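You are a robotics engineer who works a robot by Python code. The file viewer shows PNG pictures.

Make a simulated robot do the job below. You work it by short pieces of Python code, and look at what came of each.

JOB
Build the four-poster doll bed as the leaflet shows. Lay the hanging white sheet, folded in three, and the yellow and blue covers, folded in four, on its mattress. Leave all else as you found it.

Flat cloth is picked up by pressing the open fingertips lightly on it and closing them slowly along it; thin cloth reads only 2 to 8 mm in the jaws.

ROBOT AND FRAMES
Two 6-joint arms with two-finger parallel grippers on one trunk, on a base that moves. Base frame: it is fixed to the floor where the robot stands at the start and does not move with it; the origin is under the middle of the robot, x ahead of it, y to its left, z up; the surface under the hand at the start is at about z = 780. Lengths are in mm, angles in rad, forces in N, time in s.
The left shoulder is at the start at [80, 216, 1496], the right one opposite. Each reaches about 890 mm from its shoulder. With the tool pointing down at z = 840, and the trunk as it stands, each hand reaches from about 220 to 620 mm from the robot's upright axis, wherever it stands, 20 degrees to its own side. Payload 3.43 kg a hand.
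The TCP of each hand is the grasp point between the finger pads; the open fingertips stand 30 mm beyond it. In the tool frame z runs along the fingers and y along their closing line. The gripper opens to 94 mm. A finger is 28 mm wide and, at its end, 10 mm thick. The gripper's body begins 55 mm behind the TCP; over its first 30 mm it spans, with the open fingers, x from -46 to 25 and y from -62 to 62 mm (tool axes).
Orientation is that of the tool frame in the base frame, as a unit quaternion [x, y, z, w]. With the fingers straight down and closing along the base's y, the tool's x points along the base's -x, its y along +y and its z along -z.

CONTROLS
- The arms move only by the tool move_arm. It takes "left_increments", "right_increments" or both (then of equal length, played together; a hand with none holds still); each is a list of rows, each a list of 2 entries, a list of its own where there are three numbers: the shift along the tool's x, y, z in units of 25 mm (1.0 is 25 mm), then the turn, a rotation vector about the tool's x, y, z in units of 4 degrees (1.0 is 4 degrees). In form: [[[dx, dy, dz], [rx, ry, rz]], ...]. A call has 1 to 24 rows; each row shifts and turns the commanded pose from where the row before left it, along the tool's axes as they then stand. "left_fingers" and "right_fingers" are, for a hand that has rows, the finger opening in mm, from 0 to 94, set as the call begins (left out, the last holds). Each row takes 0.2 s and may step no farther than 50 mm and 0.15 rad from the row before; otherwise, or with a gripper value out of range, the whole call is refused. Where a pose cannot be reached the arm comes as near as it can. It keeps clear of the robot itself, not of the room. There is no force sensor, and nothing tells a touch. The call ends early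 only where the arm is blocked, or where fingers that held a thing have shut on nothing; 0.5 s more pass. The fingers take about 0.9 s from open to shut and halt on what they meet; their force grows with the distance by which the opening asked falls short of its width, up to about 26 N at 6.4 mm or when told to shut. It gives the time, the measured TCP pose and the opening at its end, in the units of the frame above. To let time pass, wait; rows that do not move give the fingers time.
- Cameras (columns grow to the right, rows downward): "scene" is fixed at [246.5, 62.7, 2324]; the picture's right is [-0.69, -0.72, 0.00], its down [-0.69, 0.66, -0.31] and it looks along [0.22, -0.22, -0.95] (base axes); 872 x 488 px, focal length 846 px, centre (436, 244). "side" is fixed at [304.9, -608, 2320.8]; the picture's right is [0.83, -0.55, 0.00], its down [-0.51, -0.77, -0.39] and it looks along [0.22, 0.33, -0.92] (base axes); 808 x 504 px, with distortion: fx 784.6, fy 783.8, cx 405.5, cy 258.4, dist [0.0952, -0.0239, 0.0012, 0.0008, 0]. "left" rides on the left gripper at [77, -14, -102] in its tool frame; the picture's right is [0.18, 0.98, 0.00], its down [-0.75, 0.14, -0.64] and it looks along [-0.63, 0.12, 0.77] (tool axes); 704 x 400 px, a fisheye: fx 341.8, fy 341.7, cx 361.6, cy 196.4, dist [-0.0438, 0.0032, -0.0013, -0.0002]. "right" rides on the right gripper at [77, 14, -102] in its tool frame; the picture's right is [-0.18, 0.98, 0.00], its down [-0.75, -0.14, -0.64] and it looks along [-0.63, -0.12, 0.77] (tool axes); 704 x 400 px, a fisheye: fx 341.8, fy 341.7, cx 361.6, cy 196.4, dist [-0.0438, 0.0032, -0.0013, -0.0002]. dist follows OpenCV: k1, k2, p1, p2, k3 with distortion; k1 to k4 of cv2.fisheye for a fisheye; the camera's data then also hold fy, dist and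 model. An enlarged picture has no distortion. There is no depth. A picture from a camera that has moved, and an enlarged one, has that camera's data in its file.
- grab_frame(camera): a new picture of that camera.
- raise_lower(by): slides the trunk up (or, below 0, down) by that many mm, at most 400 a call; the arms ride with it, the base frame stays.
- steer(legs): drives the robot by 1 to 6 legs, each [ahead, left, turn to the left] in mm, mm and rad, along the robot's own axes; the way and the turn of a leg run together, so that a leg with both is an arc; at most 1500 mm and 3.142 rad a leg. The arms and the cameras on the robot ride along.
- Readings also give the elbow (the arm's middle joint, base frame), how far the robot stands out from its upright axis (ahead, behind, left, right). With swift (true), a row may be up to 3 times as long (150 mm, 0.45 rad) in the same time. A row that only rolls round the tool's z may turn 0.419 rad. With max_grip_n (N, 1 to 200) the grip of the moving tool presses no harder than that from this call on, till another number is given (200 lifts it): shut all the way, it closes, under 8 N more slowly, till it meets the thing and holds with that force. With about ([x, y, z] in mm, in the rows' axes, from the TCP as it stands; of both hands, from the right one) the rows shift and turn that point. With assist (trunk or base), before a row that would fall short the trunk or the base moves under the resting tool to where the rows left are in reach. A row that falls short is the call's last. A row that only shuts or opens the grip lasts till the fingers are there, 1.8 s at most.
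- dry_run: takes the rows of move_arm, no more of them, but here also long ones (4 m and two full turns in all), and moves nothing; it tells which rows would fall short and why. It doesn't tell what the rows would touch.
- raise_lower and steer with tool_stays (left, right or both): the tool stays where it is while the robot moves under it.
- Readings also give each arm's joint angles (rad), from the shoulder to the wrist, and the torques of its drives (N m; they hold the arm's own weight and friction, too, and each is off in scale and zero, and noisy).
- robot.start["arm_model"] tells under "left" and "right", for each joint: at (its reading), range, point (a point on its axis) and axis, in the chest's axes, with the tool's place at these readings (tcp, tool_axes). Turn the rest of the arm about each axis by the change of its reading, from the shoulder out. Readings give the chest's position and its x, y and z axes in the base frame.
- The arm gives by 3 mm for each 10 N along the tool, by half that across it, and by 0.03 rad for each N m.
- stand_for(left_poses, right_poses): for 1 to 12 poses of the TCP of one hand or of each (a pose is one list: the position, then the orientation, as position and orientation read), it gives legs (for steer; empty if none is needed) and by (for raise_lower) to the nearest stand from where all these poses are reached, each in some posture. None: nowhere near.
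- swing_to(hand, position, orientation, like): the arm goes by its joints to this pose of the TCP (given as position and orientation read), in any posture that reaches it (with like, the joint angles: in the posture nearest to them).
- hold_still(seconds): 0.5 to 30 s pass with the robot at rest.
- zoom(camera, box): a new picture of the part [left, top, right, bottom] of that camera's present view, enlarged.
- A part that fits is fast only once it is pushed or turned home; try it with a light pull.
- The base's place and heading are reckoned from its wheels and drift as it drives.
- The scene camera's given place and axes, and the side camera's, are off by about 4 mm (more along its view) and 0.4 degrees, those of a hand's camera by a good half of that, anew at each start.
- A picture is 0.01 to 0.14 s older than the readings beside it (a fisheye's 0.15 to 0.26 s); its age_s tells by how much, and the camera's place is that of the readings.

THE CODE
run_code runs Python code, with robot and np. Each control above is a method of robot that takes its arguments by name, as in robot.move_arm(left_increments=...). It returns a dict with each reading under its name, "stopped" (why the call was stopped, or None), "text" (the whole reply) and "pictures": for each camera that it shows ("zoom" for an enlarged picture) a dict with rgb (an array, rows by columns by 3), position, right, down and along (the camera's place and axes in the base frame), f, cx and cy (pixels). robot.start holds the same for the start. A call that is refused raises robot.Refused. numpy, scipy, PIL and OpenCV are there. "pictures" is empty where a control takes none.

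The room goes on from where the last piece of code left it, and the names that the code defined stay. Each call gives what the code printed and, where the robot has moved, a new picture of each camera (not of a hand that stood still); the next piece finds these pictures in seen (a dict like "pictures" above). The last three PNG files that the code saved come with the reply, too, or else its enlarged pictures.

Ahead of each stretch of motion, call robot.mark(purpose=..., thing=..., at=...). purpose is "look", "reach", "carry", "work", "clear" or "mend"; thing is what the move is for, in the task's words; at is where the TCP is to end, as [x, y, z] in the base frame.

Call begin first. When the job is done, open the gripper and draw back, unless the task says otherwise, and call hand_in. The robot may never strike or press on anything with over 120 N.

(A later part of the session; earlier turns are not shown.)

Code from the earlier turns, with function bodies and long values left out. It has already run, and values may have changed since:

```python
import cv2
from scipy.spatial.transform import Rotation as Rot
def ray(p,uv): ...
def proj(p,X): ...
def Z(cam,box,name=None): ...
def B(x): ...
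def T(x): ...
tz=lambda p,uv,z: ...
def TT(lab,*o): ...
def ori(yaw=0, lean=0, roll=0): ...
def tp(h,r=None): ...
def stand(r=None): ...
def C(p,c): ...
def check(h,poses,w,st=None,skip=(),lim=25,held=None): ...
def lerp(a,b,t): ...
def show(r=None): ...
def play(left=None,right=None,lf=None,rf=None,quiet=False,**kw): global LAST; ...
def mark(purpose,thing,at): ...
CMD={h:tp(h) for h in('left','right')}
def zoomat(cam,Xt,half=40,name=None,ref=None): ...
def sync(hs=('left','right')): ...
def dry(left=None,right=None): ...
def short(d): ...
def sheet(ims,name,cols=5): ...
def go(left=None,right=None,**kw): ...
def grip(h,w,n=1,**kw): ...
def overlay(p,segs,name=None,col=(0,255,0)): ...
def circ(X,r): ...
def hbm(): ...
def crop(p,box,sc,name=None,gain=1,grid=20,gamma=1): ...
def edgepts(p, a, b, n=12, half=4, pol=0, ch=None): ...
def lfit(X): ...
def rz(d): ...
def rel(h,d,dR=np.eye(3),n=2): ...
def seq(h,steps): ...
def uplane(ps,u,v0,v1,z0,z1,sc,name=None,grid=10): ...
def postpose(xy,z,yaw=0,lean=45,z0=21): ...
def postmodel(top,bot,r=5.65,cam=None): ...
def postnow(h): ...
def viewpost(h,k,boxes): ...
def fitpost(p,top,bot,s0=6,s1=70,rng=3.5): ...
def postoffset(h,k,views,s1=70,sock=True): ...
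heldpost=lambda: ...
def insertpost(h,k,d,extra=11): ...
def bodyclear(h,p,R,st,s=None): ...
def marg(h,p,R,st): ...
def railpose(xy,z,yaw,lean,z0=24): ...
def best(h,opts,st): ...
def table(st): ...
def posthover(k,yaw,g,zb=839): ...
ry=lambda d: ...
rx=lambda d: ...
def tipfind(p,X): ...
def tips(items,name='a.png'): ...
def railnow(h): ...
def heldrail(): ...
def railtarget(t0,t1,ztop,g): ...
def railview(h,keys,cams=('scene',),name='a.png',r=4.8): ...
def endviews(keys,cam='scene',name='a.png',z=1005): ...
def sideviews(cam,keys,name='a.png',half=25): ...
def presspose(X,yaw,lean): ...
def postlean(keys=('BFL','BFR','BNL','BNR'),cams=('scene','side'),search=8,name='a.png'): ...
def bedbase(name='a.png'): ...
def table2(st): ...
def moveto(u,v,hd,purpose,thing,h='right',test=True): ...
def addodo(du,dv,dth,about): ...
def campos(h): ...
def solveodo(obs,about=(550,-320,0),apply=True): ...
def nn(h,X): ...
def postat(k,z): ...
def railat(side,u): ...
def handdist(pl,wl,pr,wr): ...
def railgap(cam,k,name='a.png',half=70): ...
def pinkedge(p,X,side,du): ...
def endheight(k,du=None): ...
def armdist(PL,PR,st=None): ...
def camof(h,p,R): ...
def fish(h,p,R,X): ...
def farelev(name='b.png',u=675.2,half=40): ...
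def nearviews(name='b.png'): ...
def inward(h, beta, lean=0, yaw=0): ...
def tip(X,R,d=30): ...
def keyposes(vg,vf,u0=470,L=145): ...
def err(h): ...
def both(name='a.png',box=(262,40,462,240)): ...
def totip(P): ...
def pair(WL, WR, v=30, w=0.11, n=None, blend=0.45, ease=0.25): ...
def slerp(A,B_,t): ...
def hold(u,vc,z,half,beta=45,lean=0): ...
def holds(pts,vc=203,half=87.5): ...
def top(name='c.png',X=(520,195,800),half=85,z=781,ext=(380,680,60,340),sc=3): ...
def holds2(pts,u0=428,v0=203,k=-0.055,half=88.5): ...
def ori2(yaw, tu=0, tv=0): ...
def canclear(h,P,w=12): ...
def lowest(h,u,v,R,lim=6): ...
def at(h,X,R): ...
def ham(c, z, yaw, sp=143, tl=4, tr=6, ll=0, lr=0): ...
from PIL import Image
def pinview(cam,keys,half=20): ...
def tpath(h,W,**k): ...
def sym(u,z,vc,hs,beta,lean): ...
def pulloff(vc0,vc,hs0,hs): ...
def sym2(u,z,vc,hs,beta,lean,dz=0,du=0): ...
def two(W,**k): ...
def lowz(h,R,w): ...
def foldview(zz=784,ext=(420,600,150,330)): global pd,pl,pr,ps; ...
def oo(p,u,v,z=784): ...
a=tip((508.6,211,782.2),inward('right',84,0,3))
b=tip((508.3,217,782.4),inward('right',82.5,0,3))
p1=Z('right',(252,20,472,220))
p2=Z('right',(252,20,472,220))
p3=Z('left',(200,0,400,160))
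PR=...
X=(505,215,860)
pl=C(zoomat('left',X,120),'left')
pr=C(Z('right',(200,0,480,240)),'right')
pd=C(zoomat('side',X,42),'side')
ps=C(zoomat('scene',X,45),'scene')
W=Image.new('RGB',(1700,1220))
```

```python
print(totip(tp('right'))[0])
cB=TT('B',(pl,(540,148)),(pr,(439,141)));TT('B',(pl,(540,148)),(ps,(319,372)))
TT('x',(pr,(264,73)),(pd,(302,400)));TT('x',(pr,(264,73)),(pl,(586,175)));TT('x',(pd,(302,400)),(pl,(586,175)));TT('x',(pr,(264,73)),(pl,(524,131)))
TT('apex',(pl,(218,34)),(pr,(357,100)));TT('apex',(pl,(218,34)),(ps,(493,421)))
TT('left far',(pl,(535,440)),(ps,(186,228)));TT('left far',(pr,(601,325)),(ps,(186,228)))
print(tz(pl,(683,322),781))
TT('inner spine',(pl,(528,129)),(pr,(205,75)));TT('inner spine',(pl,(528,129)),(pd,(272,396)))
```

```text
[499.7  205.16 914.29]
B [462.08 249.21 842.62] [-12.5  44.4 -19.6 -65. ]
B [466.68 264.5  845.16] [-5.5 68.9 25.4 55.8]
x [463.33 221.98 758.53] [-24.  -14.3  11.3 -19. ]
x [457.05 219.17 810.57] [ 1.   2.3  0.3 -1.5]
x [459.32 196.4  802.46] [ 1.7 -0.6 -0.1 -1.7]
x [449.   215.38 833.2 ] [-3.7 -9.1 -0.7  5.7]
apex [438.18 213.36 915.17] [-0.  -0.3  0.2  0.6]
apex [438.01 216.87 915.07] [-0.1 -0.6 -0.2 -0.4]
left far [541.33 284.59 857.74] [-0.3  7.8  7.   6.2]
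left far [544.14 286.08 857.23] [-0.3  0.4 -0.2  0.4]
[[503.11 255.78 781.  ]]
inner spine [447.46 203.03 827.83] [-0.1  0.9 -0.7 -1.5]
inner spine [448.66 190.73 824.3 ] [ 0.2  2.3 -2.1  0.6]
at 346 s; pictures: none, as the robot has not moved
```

```python
TT('on table?',(pr,(439,141)),(ps,(319,372)));TT('on table?',(pr,(439,141)),(pl,(683,322)))
o=T(pl['position']);d=T(ray(pl,(540,148))).ravel();print(o,d)
for v in (215,225,235,245,255,265):
    X=o+d*(v-o[1])/d[1];print(np.round(X,1),'dist to apex %.0f'%np.linalg.norm(X-[438,214,915]),'right',proj(pr,B(X))[0].round(),'scene',proj(ps,B(X))[0].round(),'side',proj(pd,B(X))[0].round())
```

```text
on table? [496.63 269.12 793.66] [ 1.  -3.3  0.8 -2.9]
on table? [498.87 270.15 789.04] [-0.5 -1.2 -0.4  0.9]
[429.75 484.44 906.66] [ 0.08 -0.96 -0.28]
[451.6 215.  827.1] dist to apex 89 right [257.  72.] scene [513. 413.] side [263. 329.]
[450.8 225.  830.1] dist to apex 87 right [297.  53.] scene [484. 427.] side [254. 301.]
[450. 235. 833.] dist to apex 85 right [337.  34.] scene [455. 441.] side [245. 272.]
[449.2 245.  836. ] dist to apex 86 right [378.  15.] scene [426. 456.] side [235. 244.]
[448.4 255.  839. ] dist to apex 87 right [421.  -5.] scene [396. 471.] side [226. 215.]
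[447.6 265.  841.9] dist to apex 90 right [464. -26.] scene [367. 485.] side [217. 187.]
at 346 s; pictures: none, as the robot has not moved
```

```python
mark('mend','yellow cover',CMD['right'][0]+[0,0,112])
LAST=robot.raise_lower(by=112);sync();show()
def quad(X,hl=120,hr=None,boxr=(200,0,480,240),half=45):
    global pl,pr,pd,ps
    pl=C(zoomat('left',X,hl),'left');pr=C(zoomat('right',X,hr) if hr else Z('right',boxr),'right');pd=C(zoomat('side',X,half*0.93),'side');ps=C(zoomat('scene',X,half),'scene')
    W=Image.new('RGB',(1700,1220))
    W.paste(Image.fromarray(pl['rgb']),(0,0));W.paste(Image.fromarray(pr['rgb']),(800,0));W.paste(Image.fromarray(pd['rgb']),(0,710));W.paste(Image.fromarray(ps['rgb']),(820,710));W.save('a.png')
quad((505,215,930),150,half=55)
```

```text
left [505.66 409.93 950.1 ] err [0. 0. 0.] [0. 0. 0.] w 0.0 tq [-1.01, 10.86, -0.3, 7.82, 0.84, -0.31, 0.09]
right [ 494.11  195.22 1052.6 ] err [0. 0. 0.] [0. 0. 0.] w 8.2 tq [0.72, 11.29, -0.68, 9.0, 0.58, 0.27, 0.26]
t 347.7 stopped None stand [  41.14  181.01    0.   1502.3 ]
at 349 s; pictures: scene, right, left, side, a.png
```

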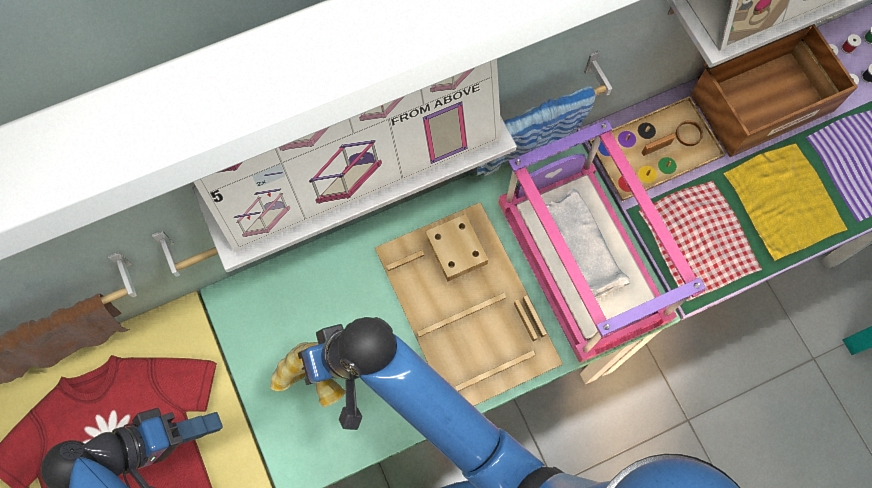

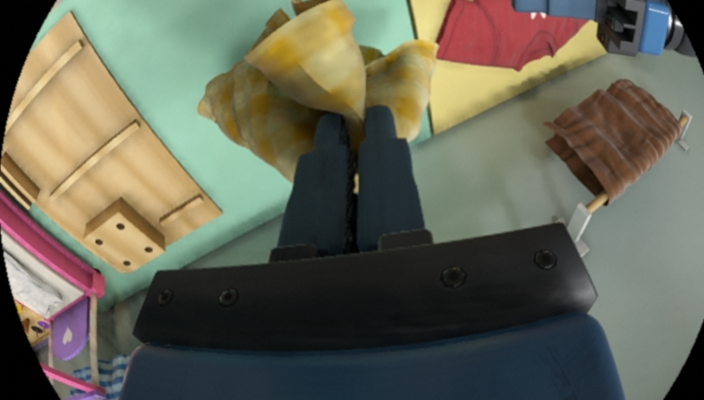

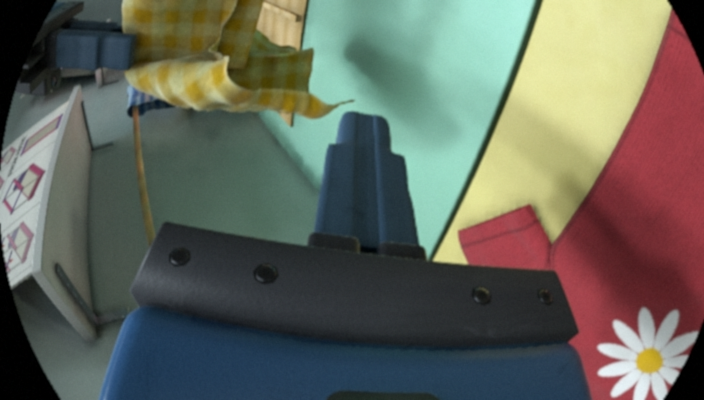

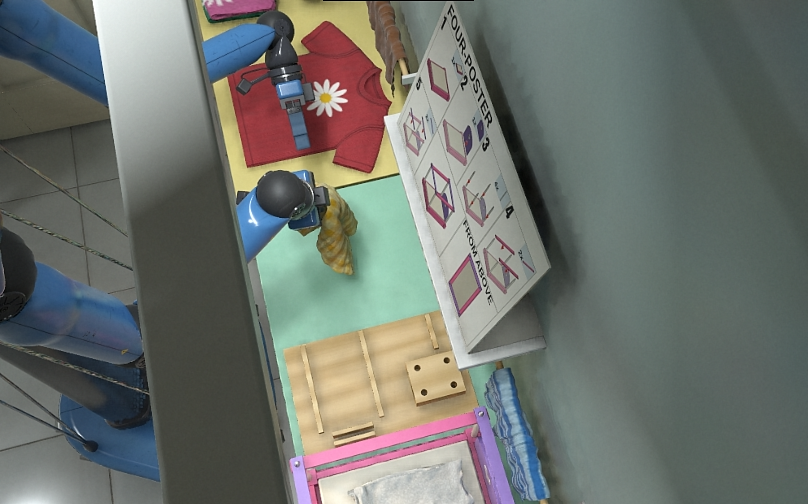

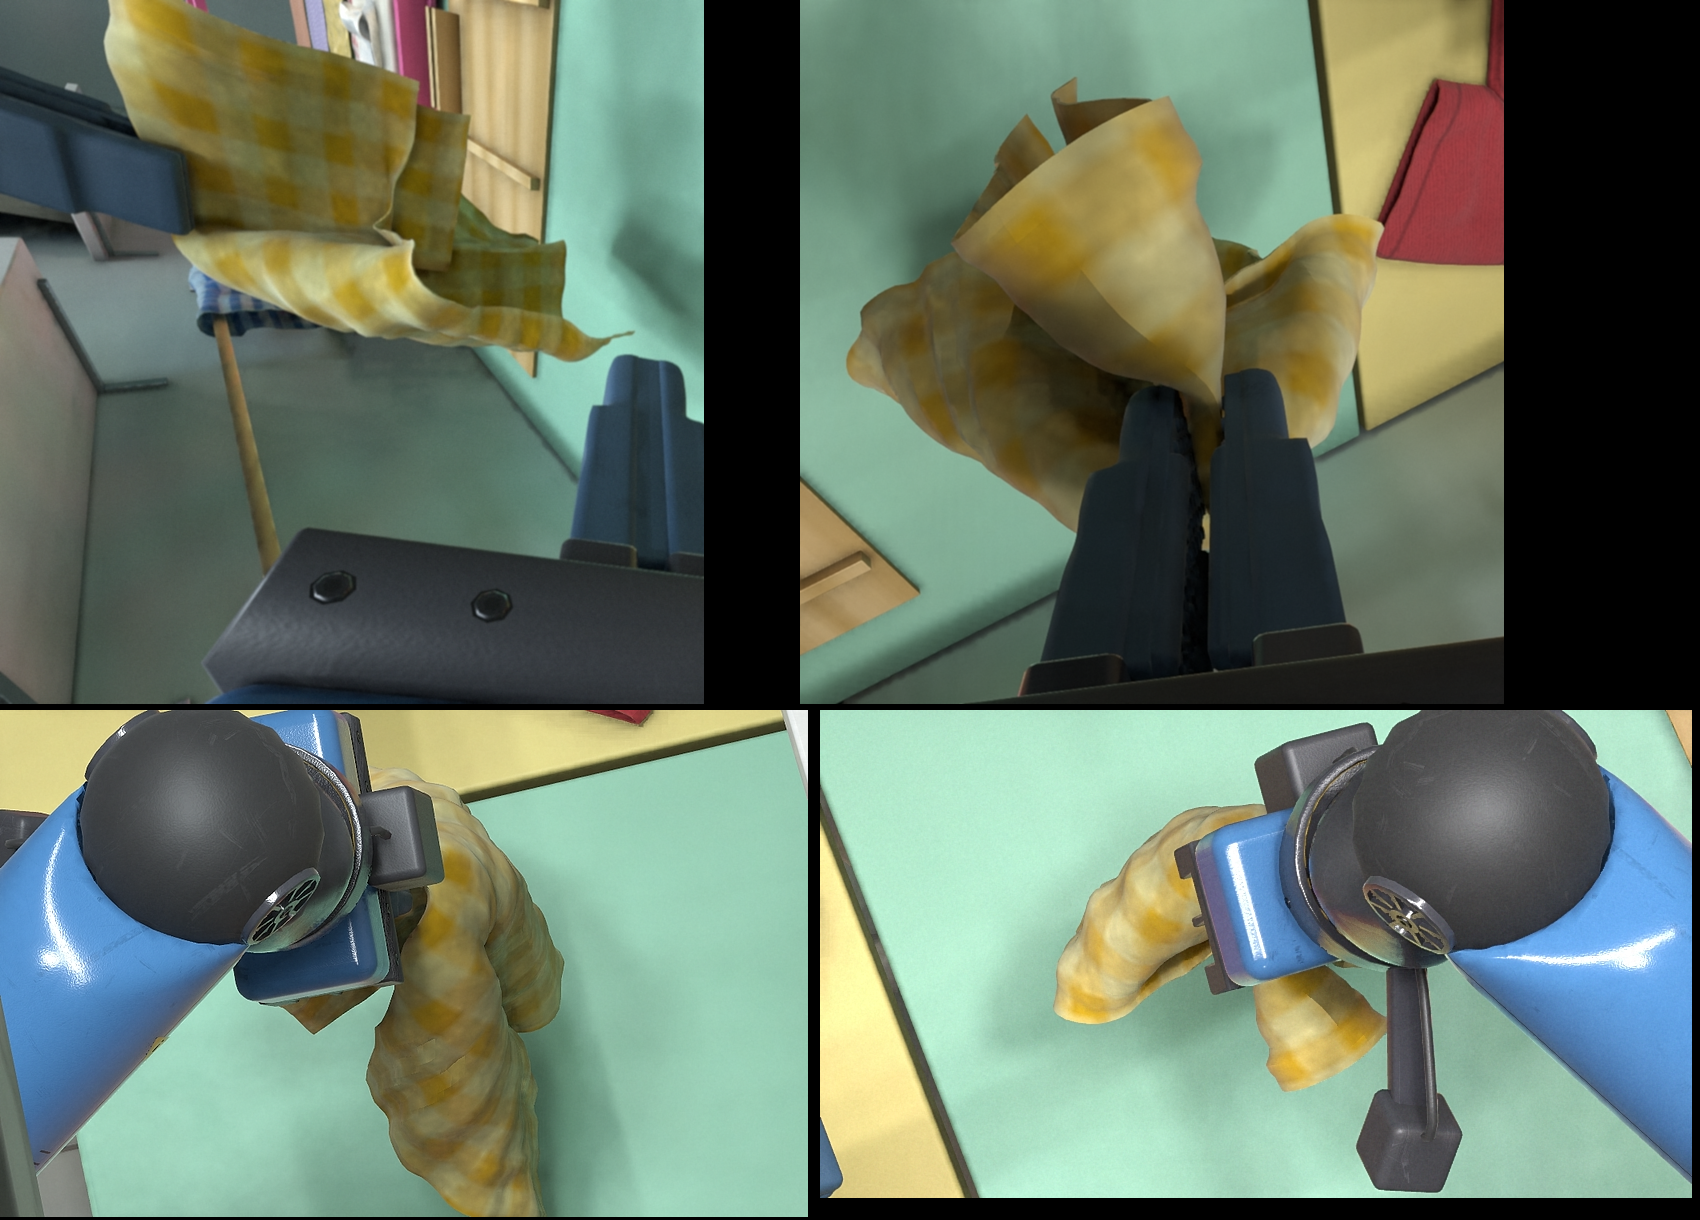

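```python
cB=TT('B',(pl,(419,82)),(pr,(276,77)))
cA=TT('A',(pl,(470,115)),(pr,(227,115)));TT('A',(pl,(470,115)),(pd,(314,324)))
TT('edge top',(pl,(110,2)),(pr,(370,97)))
TT('B side',(pl,(410,125)),(pr,(251,92)))
print(totip(tp('right'))[0],totip(tp('left'))[0])
a=Z('right',(270,0,370,70));Image.fromarray(a['rgb']).save('b.png')
```

```text
B [453.65 218.97 940.95] [-0.1  0.9 -0.6 -1.4]
A [463.55 207.   915.78] [-0.1  0.3 -0.2 -0.4]
A [463.62 202.15 913.95] [-0.  -1.1  1.  -0.3]
edge top [ 442.65  215.95 1028.81] [ -0.  -17.   13.6  32. ]
B side [462.03 212.6  942.21] [  2.8 -20.3  16.4  33.4]
[ 500.36  205.7  1025.19] [505.68 385.31 932.95]
at 350 s; pictures: b.png
```

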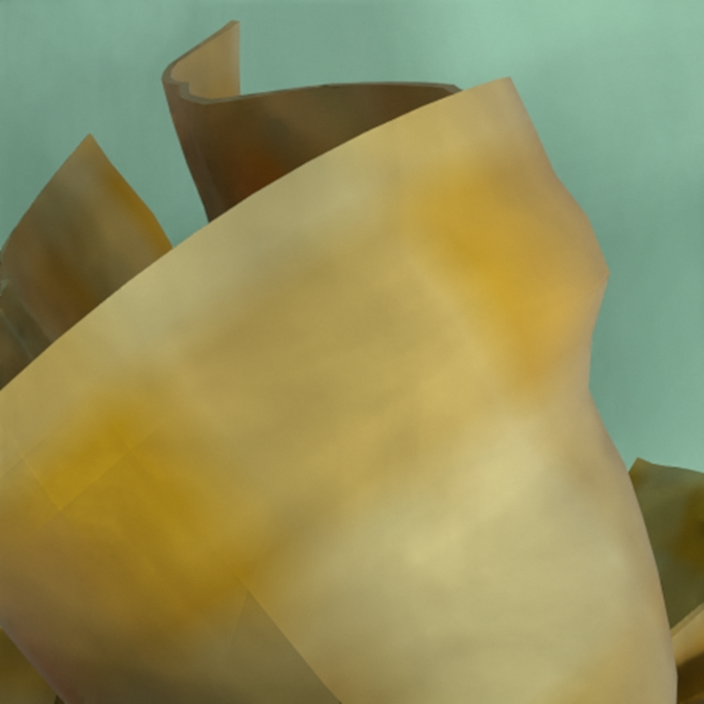

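```python
def epi(pa,uva,pb,ts):
    o=T(pa['position']);d=T(ray(pa,uva)).ravel()
    for z in ts:
        X=o+d*(z-o[2])/d[2];print(np.round(X,1),proj(pb,B(X))[0].round())
epi(pr,(253,150),pl,(905,912,918,925));print()
epi(pd,(380,290),pl,(905,912,918,925))
st=stand()
for hd in (-40,-30,-20,-10):
    P=tip((482,212,922),ori(hd,90));print(hd,'%.2f'%marg('left',*P,st),short(dry([P])),armdist([P],[CMD['right']]))
```

```text
[477.5 211.2 905. ] [496. 155.]
[475.2 210.4 912. ] [481. 148.]
[473.3 209.7 918. ] [468. 141.]
[471.1 208.9 925. ] [452. 133.]

[491.9 214.5 905. ] [499. 191.]
[491.8 211.1 912. ] [482. 188.]
[491.8 208.1 918. ] [468. 185.]
[491.8 204.7 925. ] [451. 182.]
-40 0.22 every row is in reach [85]
-30 -0.17 left hand would fall short: row 1 (row 1: joint 4 at its end (1 is at the shoulder); short by 4.0 mm and 0.035 rad; another posture of the arm reaches the last pose; with assist the robot looks for a place from which the rows are in reach) [83]
-20 0.05 left hand would fall short: row 1 (row 1: joint 4 at its end (1 is at the shoulder); short by 31.0 mm and 0.262 rad; another posture of the arm reaches the last pose; with assist the robot looks for a place from which the rows are in reach) [82]
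-10 0.05 left hand would fall short: row 1 (row 1: the arm can't take that pose from this posture; short by 55.0 mm and 0.471 rad; another posture of the arm reaches the last pose; with assist the robot looks for a place from which the rows are in reach) [81]
at 350 s; pictures: scene, side
```

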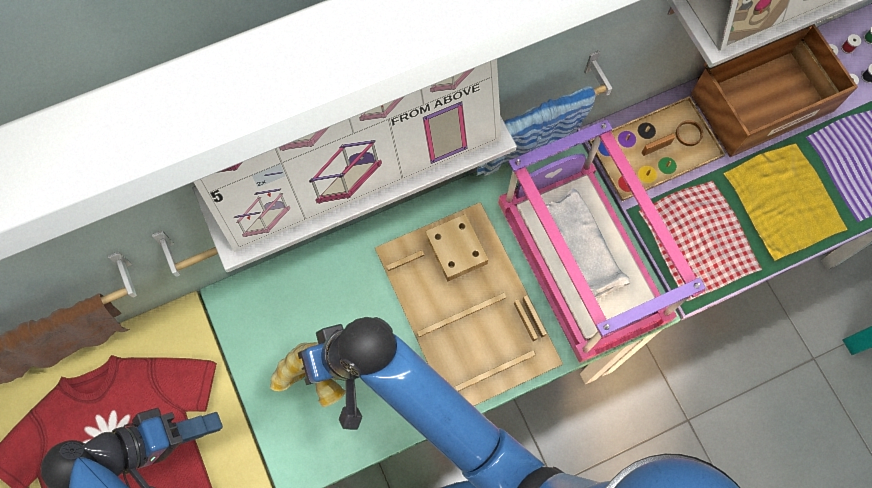

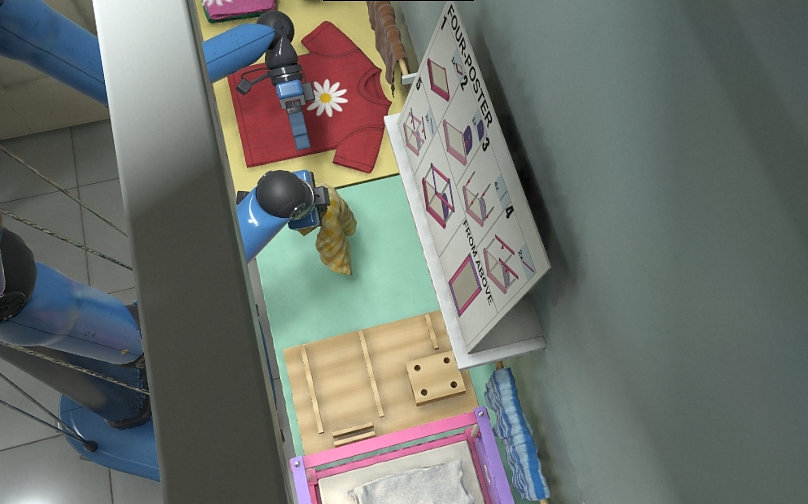

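```python
r0=totip(CMD['right'])
Rl=ori(-44,90)
Ap=np.array([540,205,1025.])+rz(-45)@(np.array([463.5,206,915])-r0[0]);print(Ap)
pre=Ap+32*np.array([-np.cos(np.radians(42)),np.sin(np.radians(42)),0])+[0,0,4]
WL=[((485,320,925),slerp(totip(CMD['left'])[1],Rl,0.6)),(pre,Rl)]
WR=[((520,205,1025),rz(-25)@r0[1]),((540,205,1025),rz(-45)@r0[1])]
PL,PR=pair(WL,WR,v=25,w=0.125)
print(len(PL),short(dry(PL,PR)),armdist(PL,PR));check('left',PL,36);check('right',PR,8)
print([np.round(np.degrees(Rot.from_matrix(CMD['left'][1].T@Rl).magnitude()))])
```

```text
[514.15 231.28 914.81]
16 every row is in reach [162, 158, 153, 146, 140, 134, 128, 123, 118, 115, 113, 107, 104, 102, 102, 102]
left rows 16 joint margin 0.16 {}
right rows 16 joint margin 0.37 {}
[np.float64(90.0)]
at 350 s; pictures: scene, side
```

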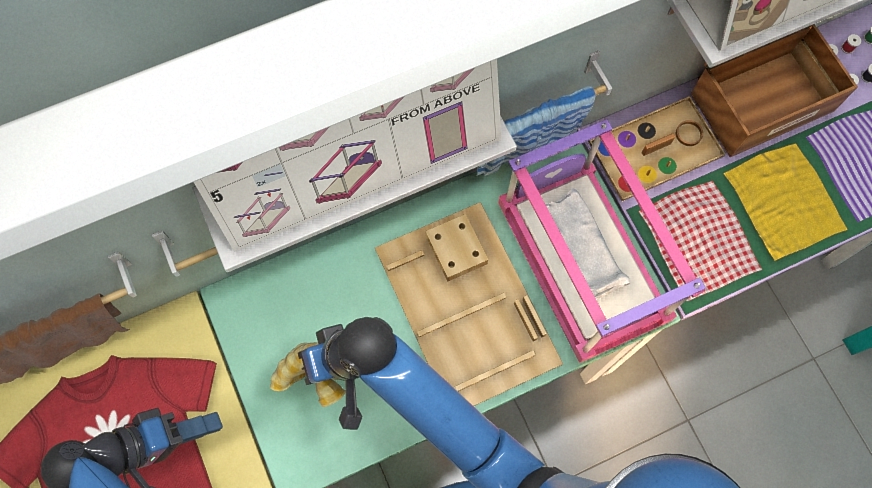

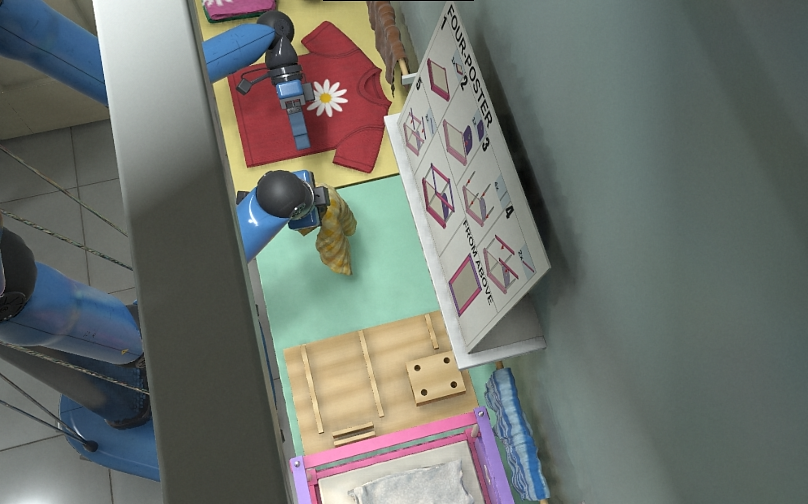

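```python
mark('mend','yellow cover',tip(pre,Rl)[0])
go(PL,PR,lf=32)
quad((530,220,930),110,half=45)
print(proj(pl,B(Ap)),proj(pr,B(Ap)))
```

```text
left [468.55 273.67 918.7 ] err [-0.24  0.14 -0.11] [0.05 0.24 0.01] w 31.9 tq [-1.41, 3.41, -0.41, 6.8, 0.76, -0.77, -0.02]
right [ 527.52  201.58 1052.6 ] err [-0.65 -0.44  0.19] [-0.16 -0.21  0.17] w 8.2 tq [0.83, 11.87, -0.82, 8.95, 0.04, 0.5, 0.16]
t 353.7 stopped None stand [  40.85  180.91    0.   1502.3 ]
[[353.77 368.22]] [[221.33 111.49]]
at 354 s; pictures: scene, right, left, side, a.png
```

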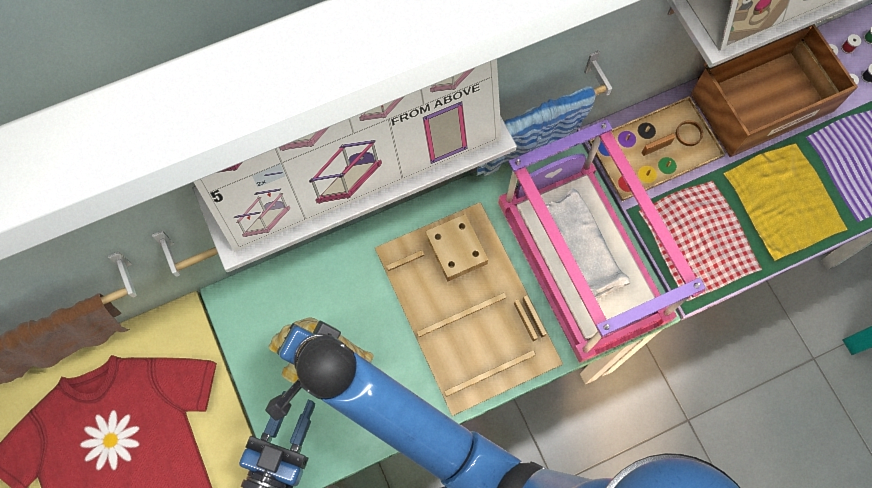

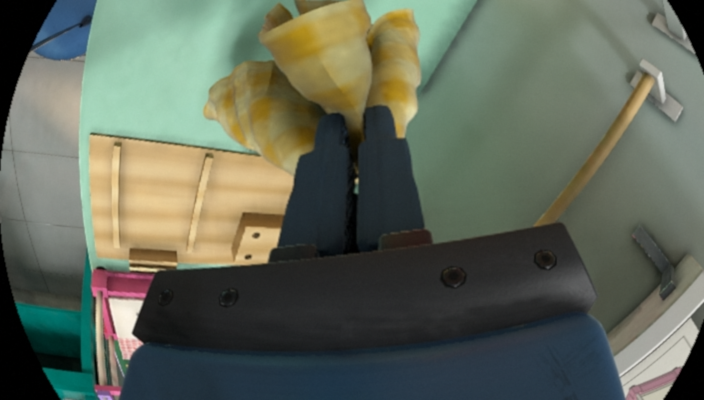

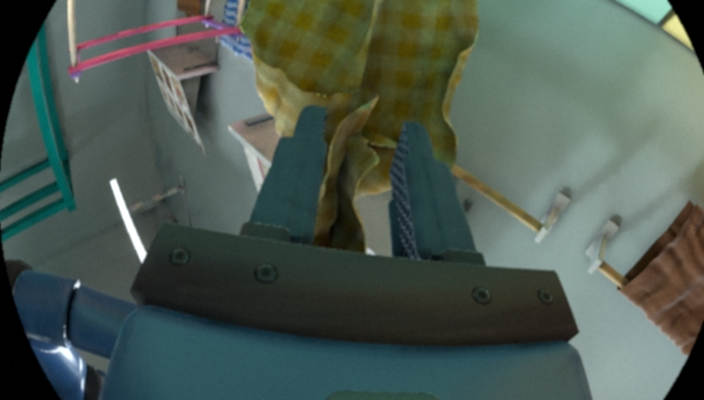

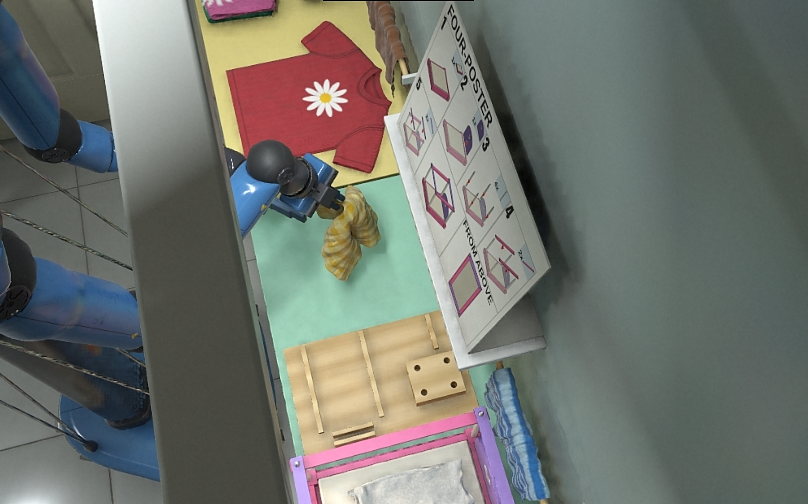

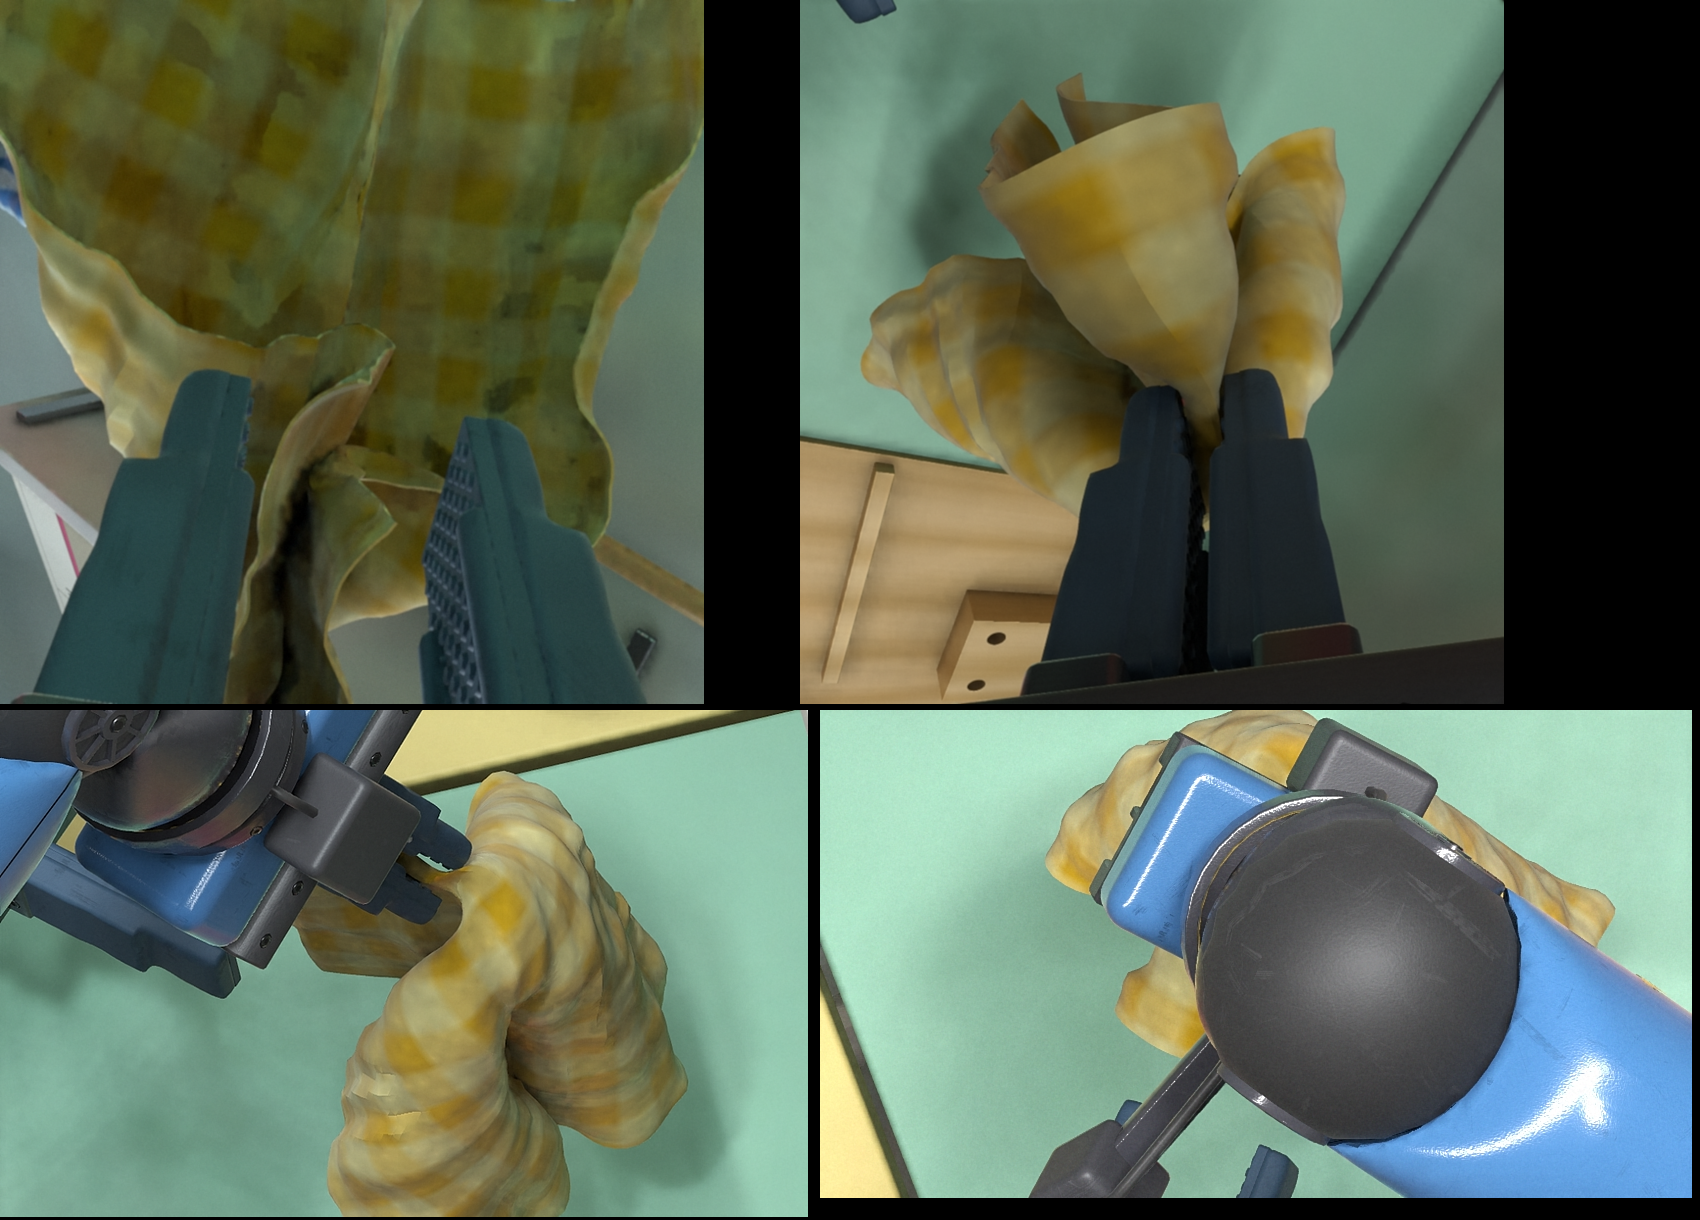

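```python
cA=TT('A',(pl,(394,347)),(pr,(222,99)));cB=TT('B',(pl,(396,522)),(pr,(281,72)))
l0=totip(tp('left'))
print('tool',(cA-l0[0])@l0[1],(cB-l0[0])@l0[1])
for uv in((360,322),(320,338),(265,346),(200,340)):
    for z in (914,919):
        X=tz(pl,uv,z)[0];print(uv,z,np.round((X-l0[0])@l0[1]),proj(pr,B(X))[0].round(),proj(pd,B(X))[0].round())
```

```text
A [516.26 235.14 908.6 ] [-10.9  -3.4   6.2  -4.4]
B [517.43 247.78 941.23] [ 1.7  0.7 -1.2  1. ]
tool [ 9.87  5.45 31.12] [-22.75  15.27  23.07]
(360, 322) 914 [ 4.  2. 53.] [258. 186.] [412. 282.]
(360, 322) 919 [-1.  3. 66.] [284. 231.] [447. 290.]
(320, 338) 914 [ 4. -6. 41.] [215. 156.] [369. 285.]
(320, 338) 919 [-1. -5. 54.] [240. 203.] [400. 294.]
(265, 346) 914 [  5. -16.  33.] [166. 141.] [331. 298.]
(265, 346) 919 [ -1. -16.  45.] [191. 189.] [359. 308.]
(200, 340) 914 [  5. -28.  30.] [122. 150.] [305. 323.]
(200, 340) 919 [ -0. -29.  42.] [145. 199.] [332. 334.]
at 354 s; pictures: none, as the robot has not moved
```

```python
pl=C(zoomat('left',(520,230,925),65),'left');pr=C(Z('right',(240,0,380,70)),'right');pd=C(zoomat('side',(520,225,925),22),'side')
W=Image.new('RGB',(2230,704))
W.paste(Image.fromarray(pl['rgb']),(0,0));W.paste(Image.fromarray(pr['rgb']),(710,0));W.paste(Image.fromarray(pd['rgb']),(1420,0));W.save('a.png')
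```

```text
at 354 s; pictures: none, as the robot has not moved
```

```python
W=Image.new('RGB',(1420,1220))
W.paste(Image.fromarray(pl['rgb']),(0,0));W.paste(Image.fromarray(pr['rgb']),(710,0));W.paste(Image.fromarray(pd['rgb']),(0,710));W.save('d.png')
```

```text
at 354 s; pictures: d.png
```

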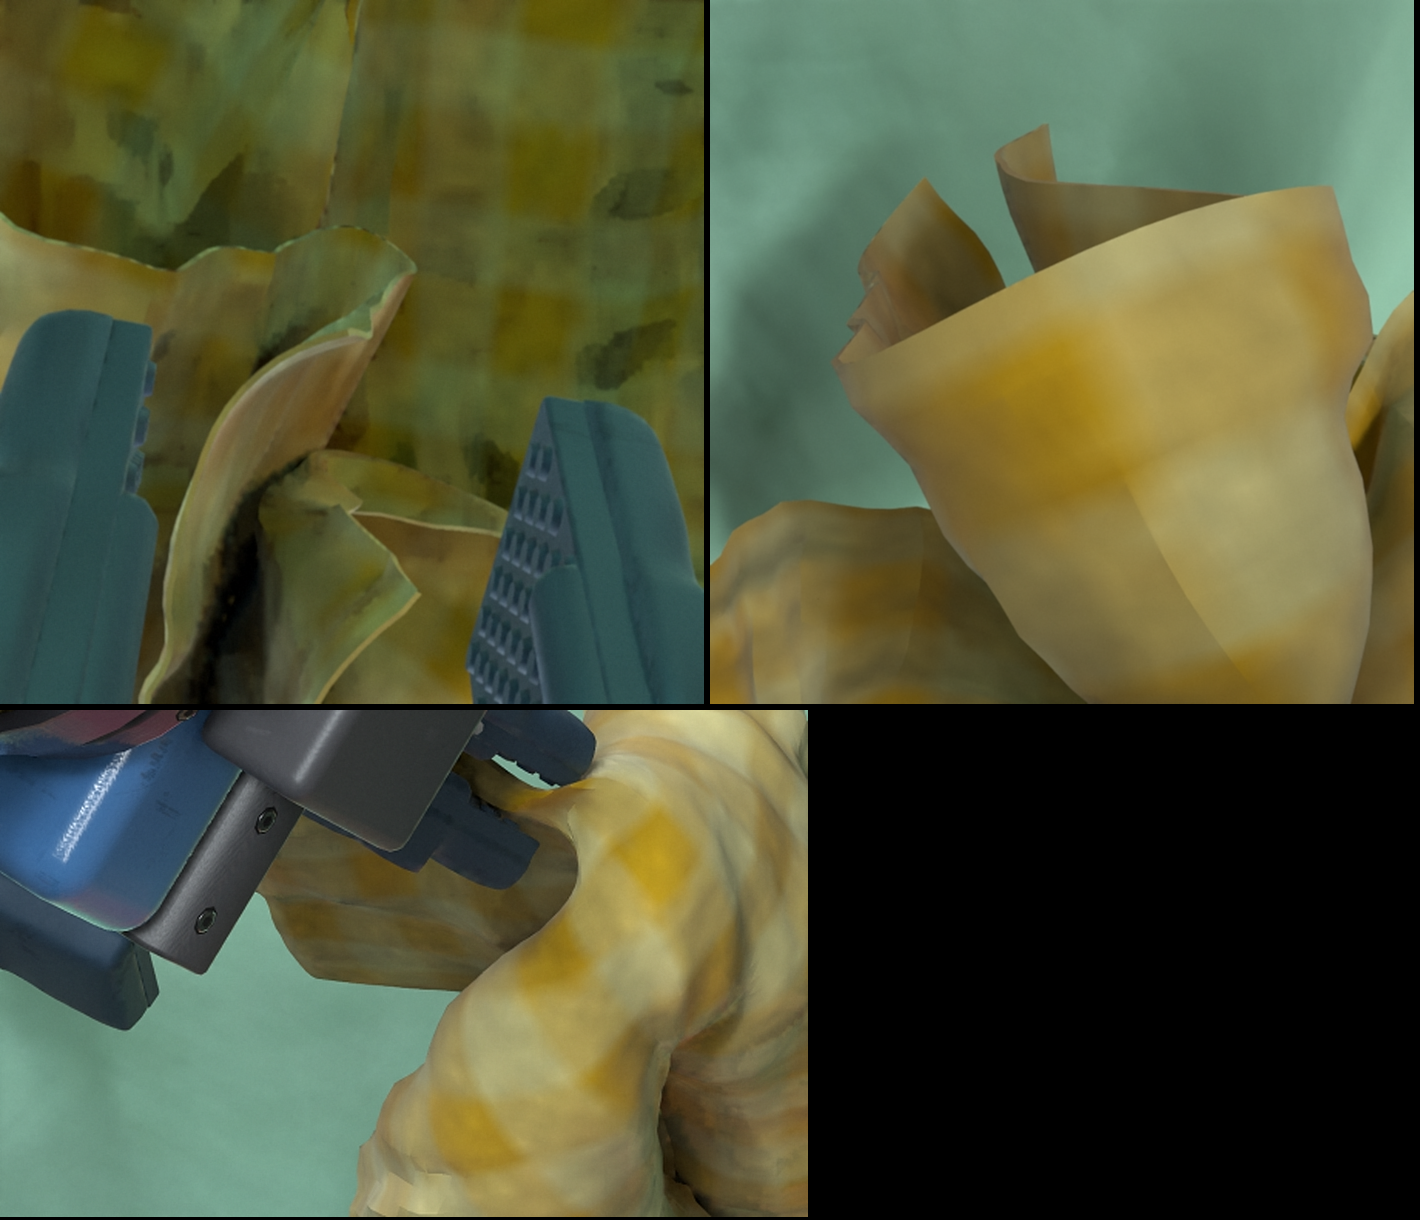

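```python
cA=TT('A',(pl,(368,337)),(pr,(215,178)));TT('A',(pl,(368,337)),(pd,(317,268)))
print('tool',(cA-l0[0])@l0[1])
for uv in((415,268),(340,226),(277,252),(180,270),(40,238)):
    for z in (912,917):
        X=tz(pl,uv,z)[0];print(uv,z,np.round((X-l0[0])@l0[1]),proj(pd,B(X))[0].round())
```

```text
A [513.65 234.96 915.94] [-7.5 -2.3  5.1 -3.5]
A [505.26 238.16 910.19] [-30.6 -26.4   3.7 -21.4]
tool [ 2.54  3.48 29.35]
(415, 268) 912 [ 6.  9. 39.] [434. 249.]
(415, 268) 917 [ 1. 10. 51.] [497. 260.]
(340, 226) 912 [ 6.  1. 47.] [447. 304.]
(340, 226) 917 [ 1.  2. 60.] [511. 319.]
(277, 252) 912 [ 6. -6. 37.] [378. 308.]
(277, 252) 917 [ 1. -5. 49.] [436. 324.]
(180, 270) 912 [  7. -15.  28.] [307. 328.]
(180, 270) 917 [  1. -16.  39.] [360. 346.]
(40, 238) 912 [  7. -29.  29.] [272. 395.]
(40, 238) 917 [  2. -30.  41.] [322. 418.]
at 354 s; pictures: none, as the robot has not moved
```

```python
c0=totip(CMD['left'])
g=c0[0]+50*c0[1][:,2]+[0,0,3.5]
PL=tpath('left',[(g,c0[1])],v=14)
go(PL,lf=36)
p1=Z('left',(262,40,462,240))
grip('left',0)
p2=Z('left',(262,40,462,240));sheet([p1['rgb'],p2['rgb']],'a.png',2)
```

```text
left [504.28 238.19 922.4 ] err [-0.47 -0.61  0.09] [0.05 0.24 0.01] w 35.9 tq [-0.51, 5.68, -0.06, 6.98, 0.48, -0.85, 0.03]
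right [ 527.65  201.51 1052.5 ] err [-0.52 -0.5   0.09] [-0.3  -0.28  0.14] w 8.2 tq [0.84, 12.32, -0.71, 8.78, 0.1, 0.43, 0.2]
t 355.1 stopped None stand [  40.98  180.85    0.   1502.3 ]
left [504.34 238.31 922.1 ] err [-0.41 -0.49 -0.21] [ 0.04  0.16 -0.03] w 1.7 tq [-0.84, 4.93, -0.41, 7.53, 0.56, -0.77, 0.01]
right [ 527.52  201.58 1052.6 ] err [-0.65 -0.44  0.19] [-0.3  -0.28  0.14] w 8.2 tq [0.82, 12.06, -0.98, 8.77, 0.06, 0.45, 0.22]
t 356.0 stopped None stand [  40.85  180.91    0.   1502.3 ]
at 356 s; pictures: scene, left, side, a.png
```

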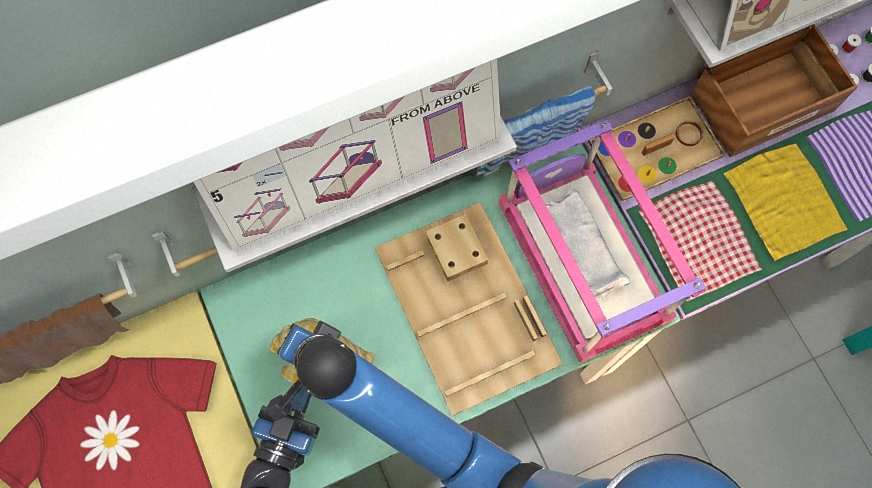

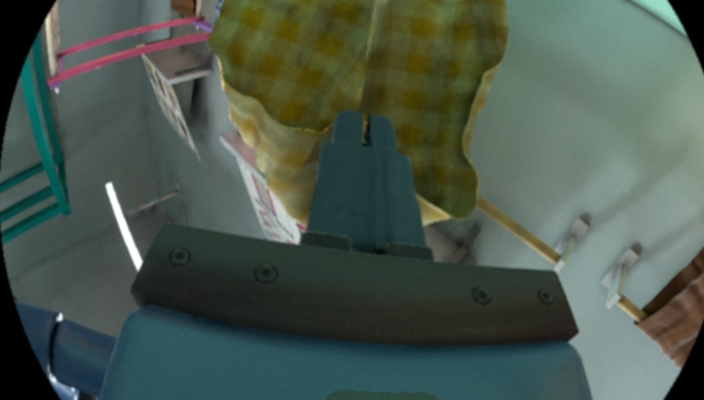

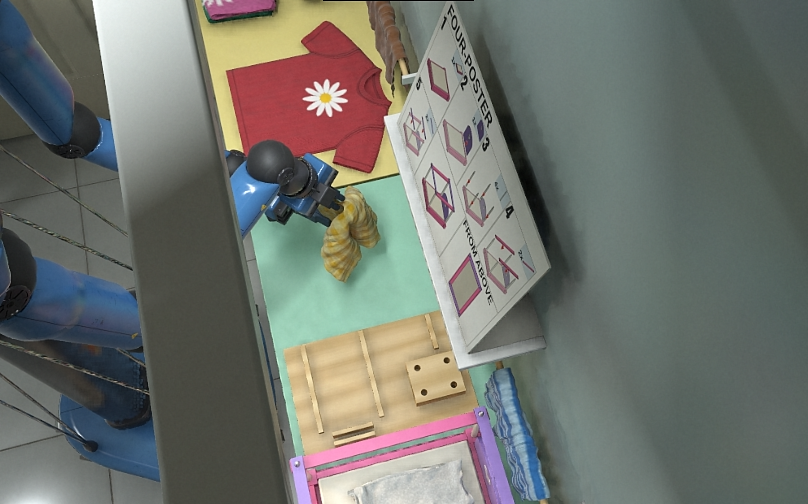

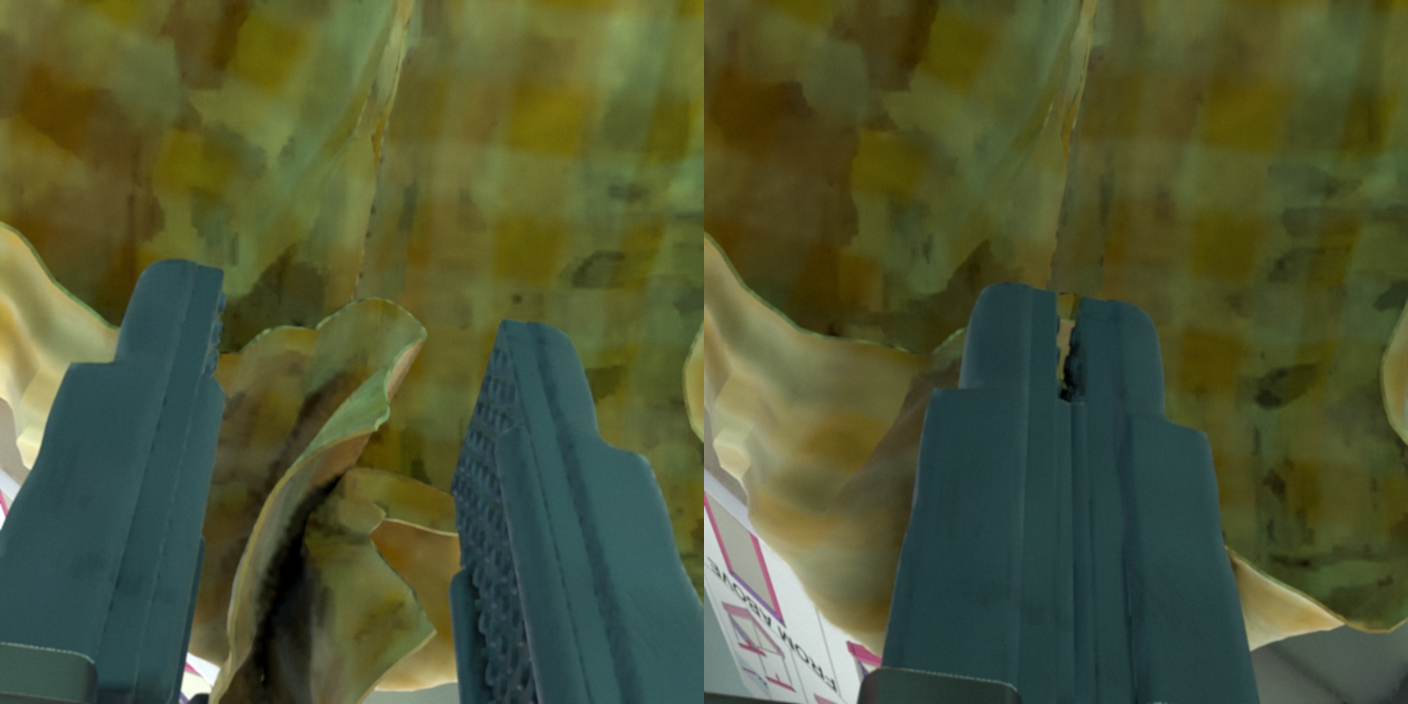

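```python
l0=totip(CMD['left']);r0=totip(CMD['right'])
RLh=ori2(-90,45,0)
WL=[((508,250,962),slerp(l0[1],RLh,0.3)),((498,272,1020),slerp(l0[1],RLh,0.6))]
WR=[((540,198,1015),r0[1]),((540,190,1005),r0[1])]
PL1,PR1=pair(WL,WR,v=22,w=0.12)
print(len(PL1),short(dry(PL1,PR1)),armdist(PL1,PR1),[round(np.linalg.norm(totip(a)[0]-totip(b)[0])) for a,b in zip(PL1,PR1)])
Rr=ori(55,82)
WL2=[((510,275,1065),slerp(l0[1],RLh,0.85)),((520,270,1095),RLh),((525,265,1105),RLh)]
WR2=[((535,150,1020),slerp(r0[1],Rr,0.2)),((510,105,985),slerp(r0[1],Rr,0.6)),((480,130,925),Rr)]
sv=dict(CMD);CMD['left'],CMD['right']=PL1[-1],PR1[-1]
PL2,PR2=pair(WL2,WR2,v=30,w=0.13);CMD.update(sv)
print(len(PL2),short(dry(PL1+PL2,PR1+PR2)),armdist(PL2,PR2));check('left',PL1+PL2,2);check('right',PR1+PR2,36)
```

```text
10 every row is in reach [77, 71, 66, 61, 57, 56, 43, 28, 20, 16] [101, 94, 87, 82, 79, 77, 79, 84, 90, 93]
19 every row is in reach [15, 16, 16, 24, 44, 67, 94, 110, 126, 137, 146, 153, 160, 167, 174, 181, 187, 191, 194]
left rows 29 joint margin 0.30 {}
right rows 29 joint margin 0.15 {}
at 356 s; pictures: scene, side
```

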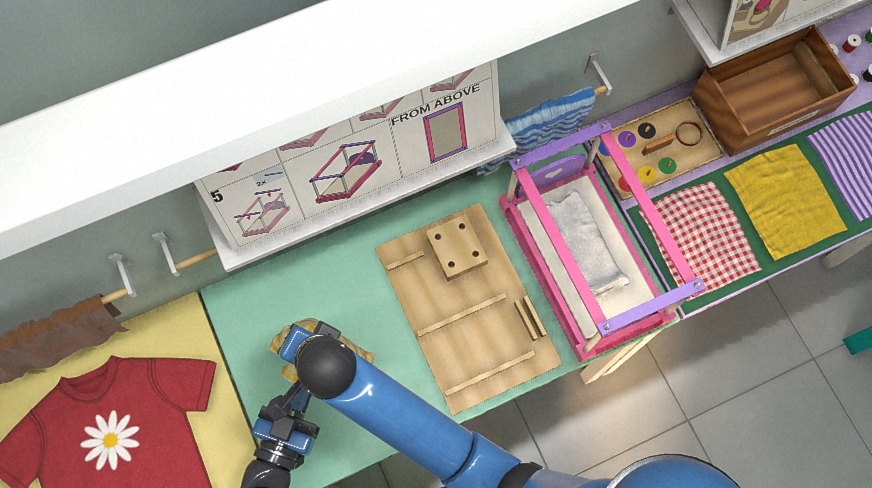

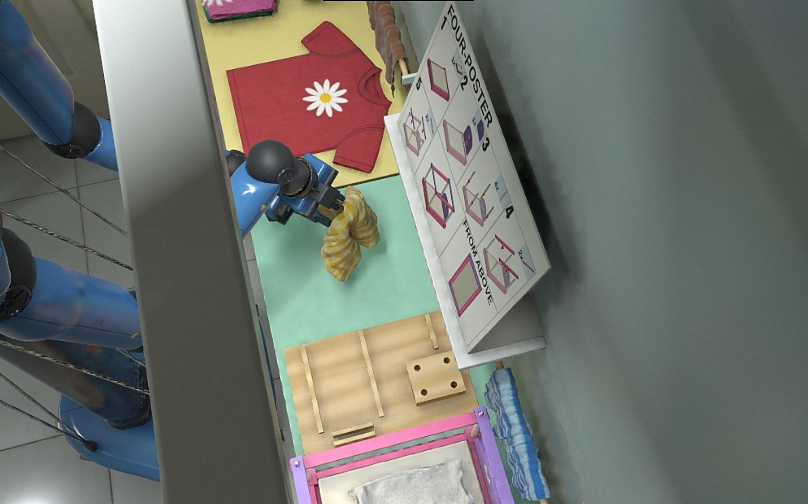

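```python
WL=[((508,250,958),slerp(l0[1],RLh,0.25)),((498,272,1003),slerp(l0[1],RLh,0.5))]
PL1,PR1=pair(WL,WR,v=22,w=0.12)
WL2=[((505,280,1040),slerp(l0[1],RLh,0.75)),((520,272,1090),RLh),((525,265,1105),RLh)]
sv=dict(CMD);CMD['left'],CMD['right']=PL1[-1],PR1[-1]
PL2,PR2=pair(WL2,WR2,v=30,w=0.13);CMD.update(sv)
PL2=[PL1[-1]]*2+PL2;PR2=[PR1[-1]]*2+PR2
ad=armdist(PL1+PL2,PR1+PR2);print(ad);assert min(ad)>30
mark('mend','yellow cover',PL2[-1][0])
go(PL1,PR1,quiet=True)
go(PL2,PR2,rf=36)
quad((520,240,950),130,130,half=70)
```

```text
[77, 71, 66, 61, 59, 60, 52, 42, 37, 37, 37, 34, 34, 38, 46, 59, 81, 102, 113, 128, 138, 147, 153, 160, 166, 174, 181, 187, 191, 194]
left [ 503.38  263.83 1126.1 ] err [-0.4  -1.17 -0.11] [0.04 0.   0.13] w 1.7 tq [-1.01, 5.72, -0.37, 8.93, -0.38, 0.86, -0.08]
right [463.37 105.08 929.5 ] err [ 0.41 -0.59  0.32] [-0.14 -0.39 -0.18] w 36.1 tq [0.31, 4.14, -0.71, 7.31, 1.37, -0.7, 0.24]
t 363.6 stopped None stand [  40.88  180.82    0.   1502.3 ]
at 365 s; pictures: scene, right, left, side, a.png
```

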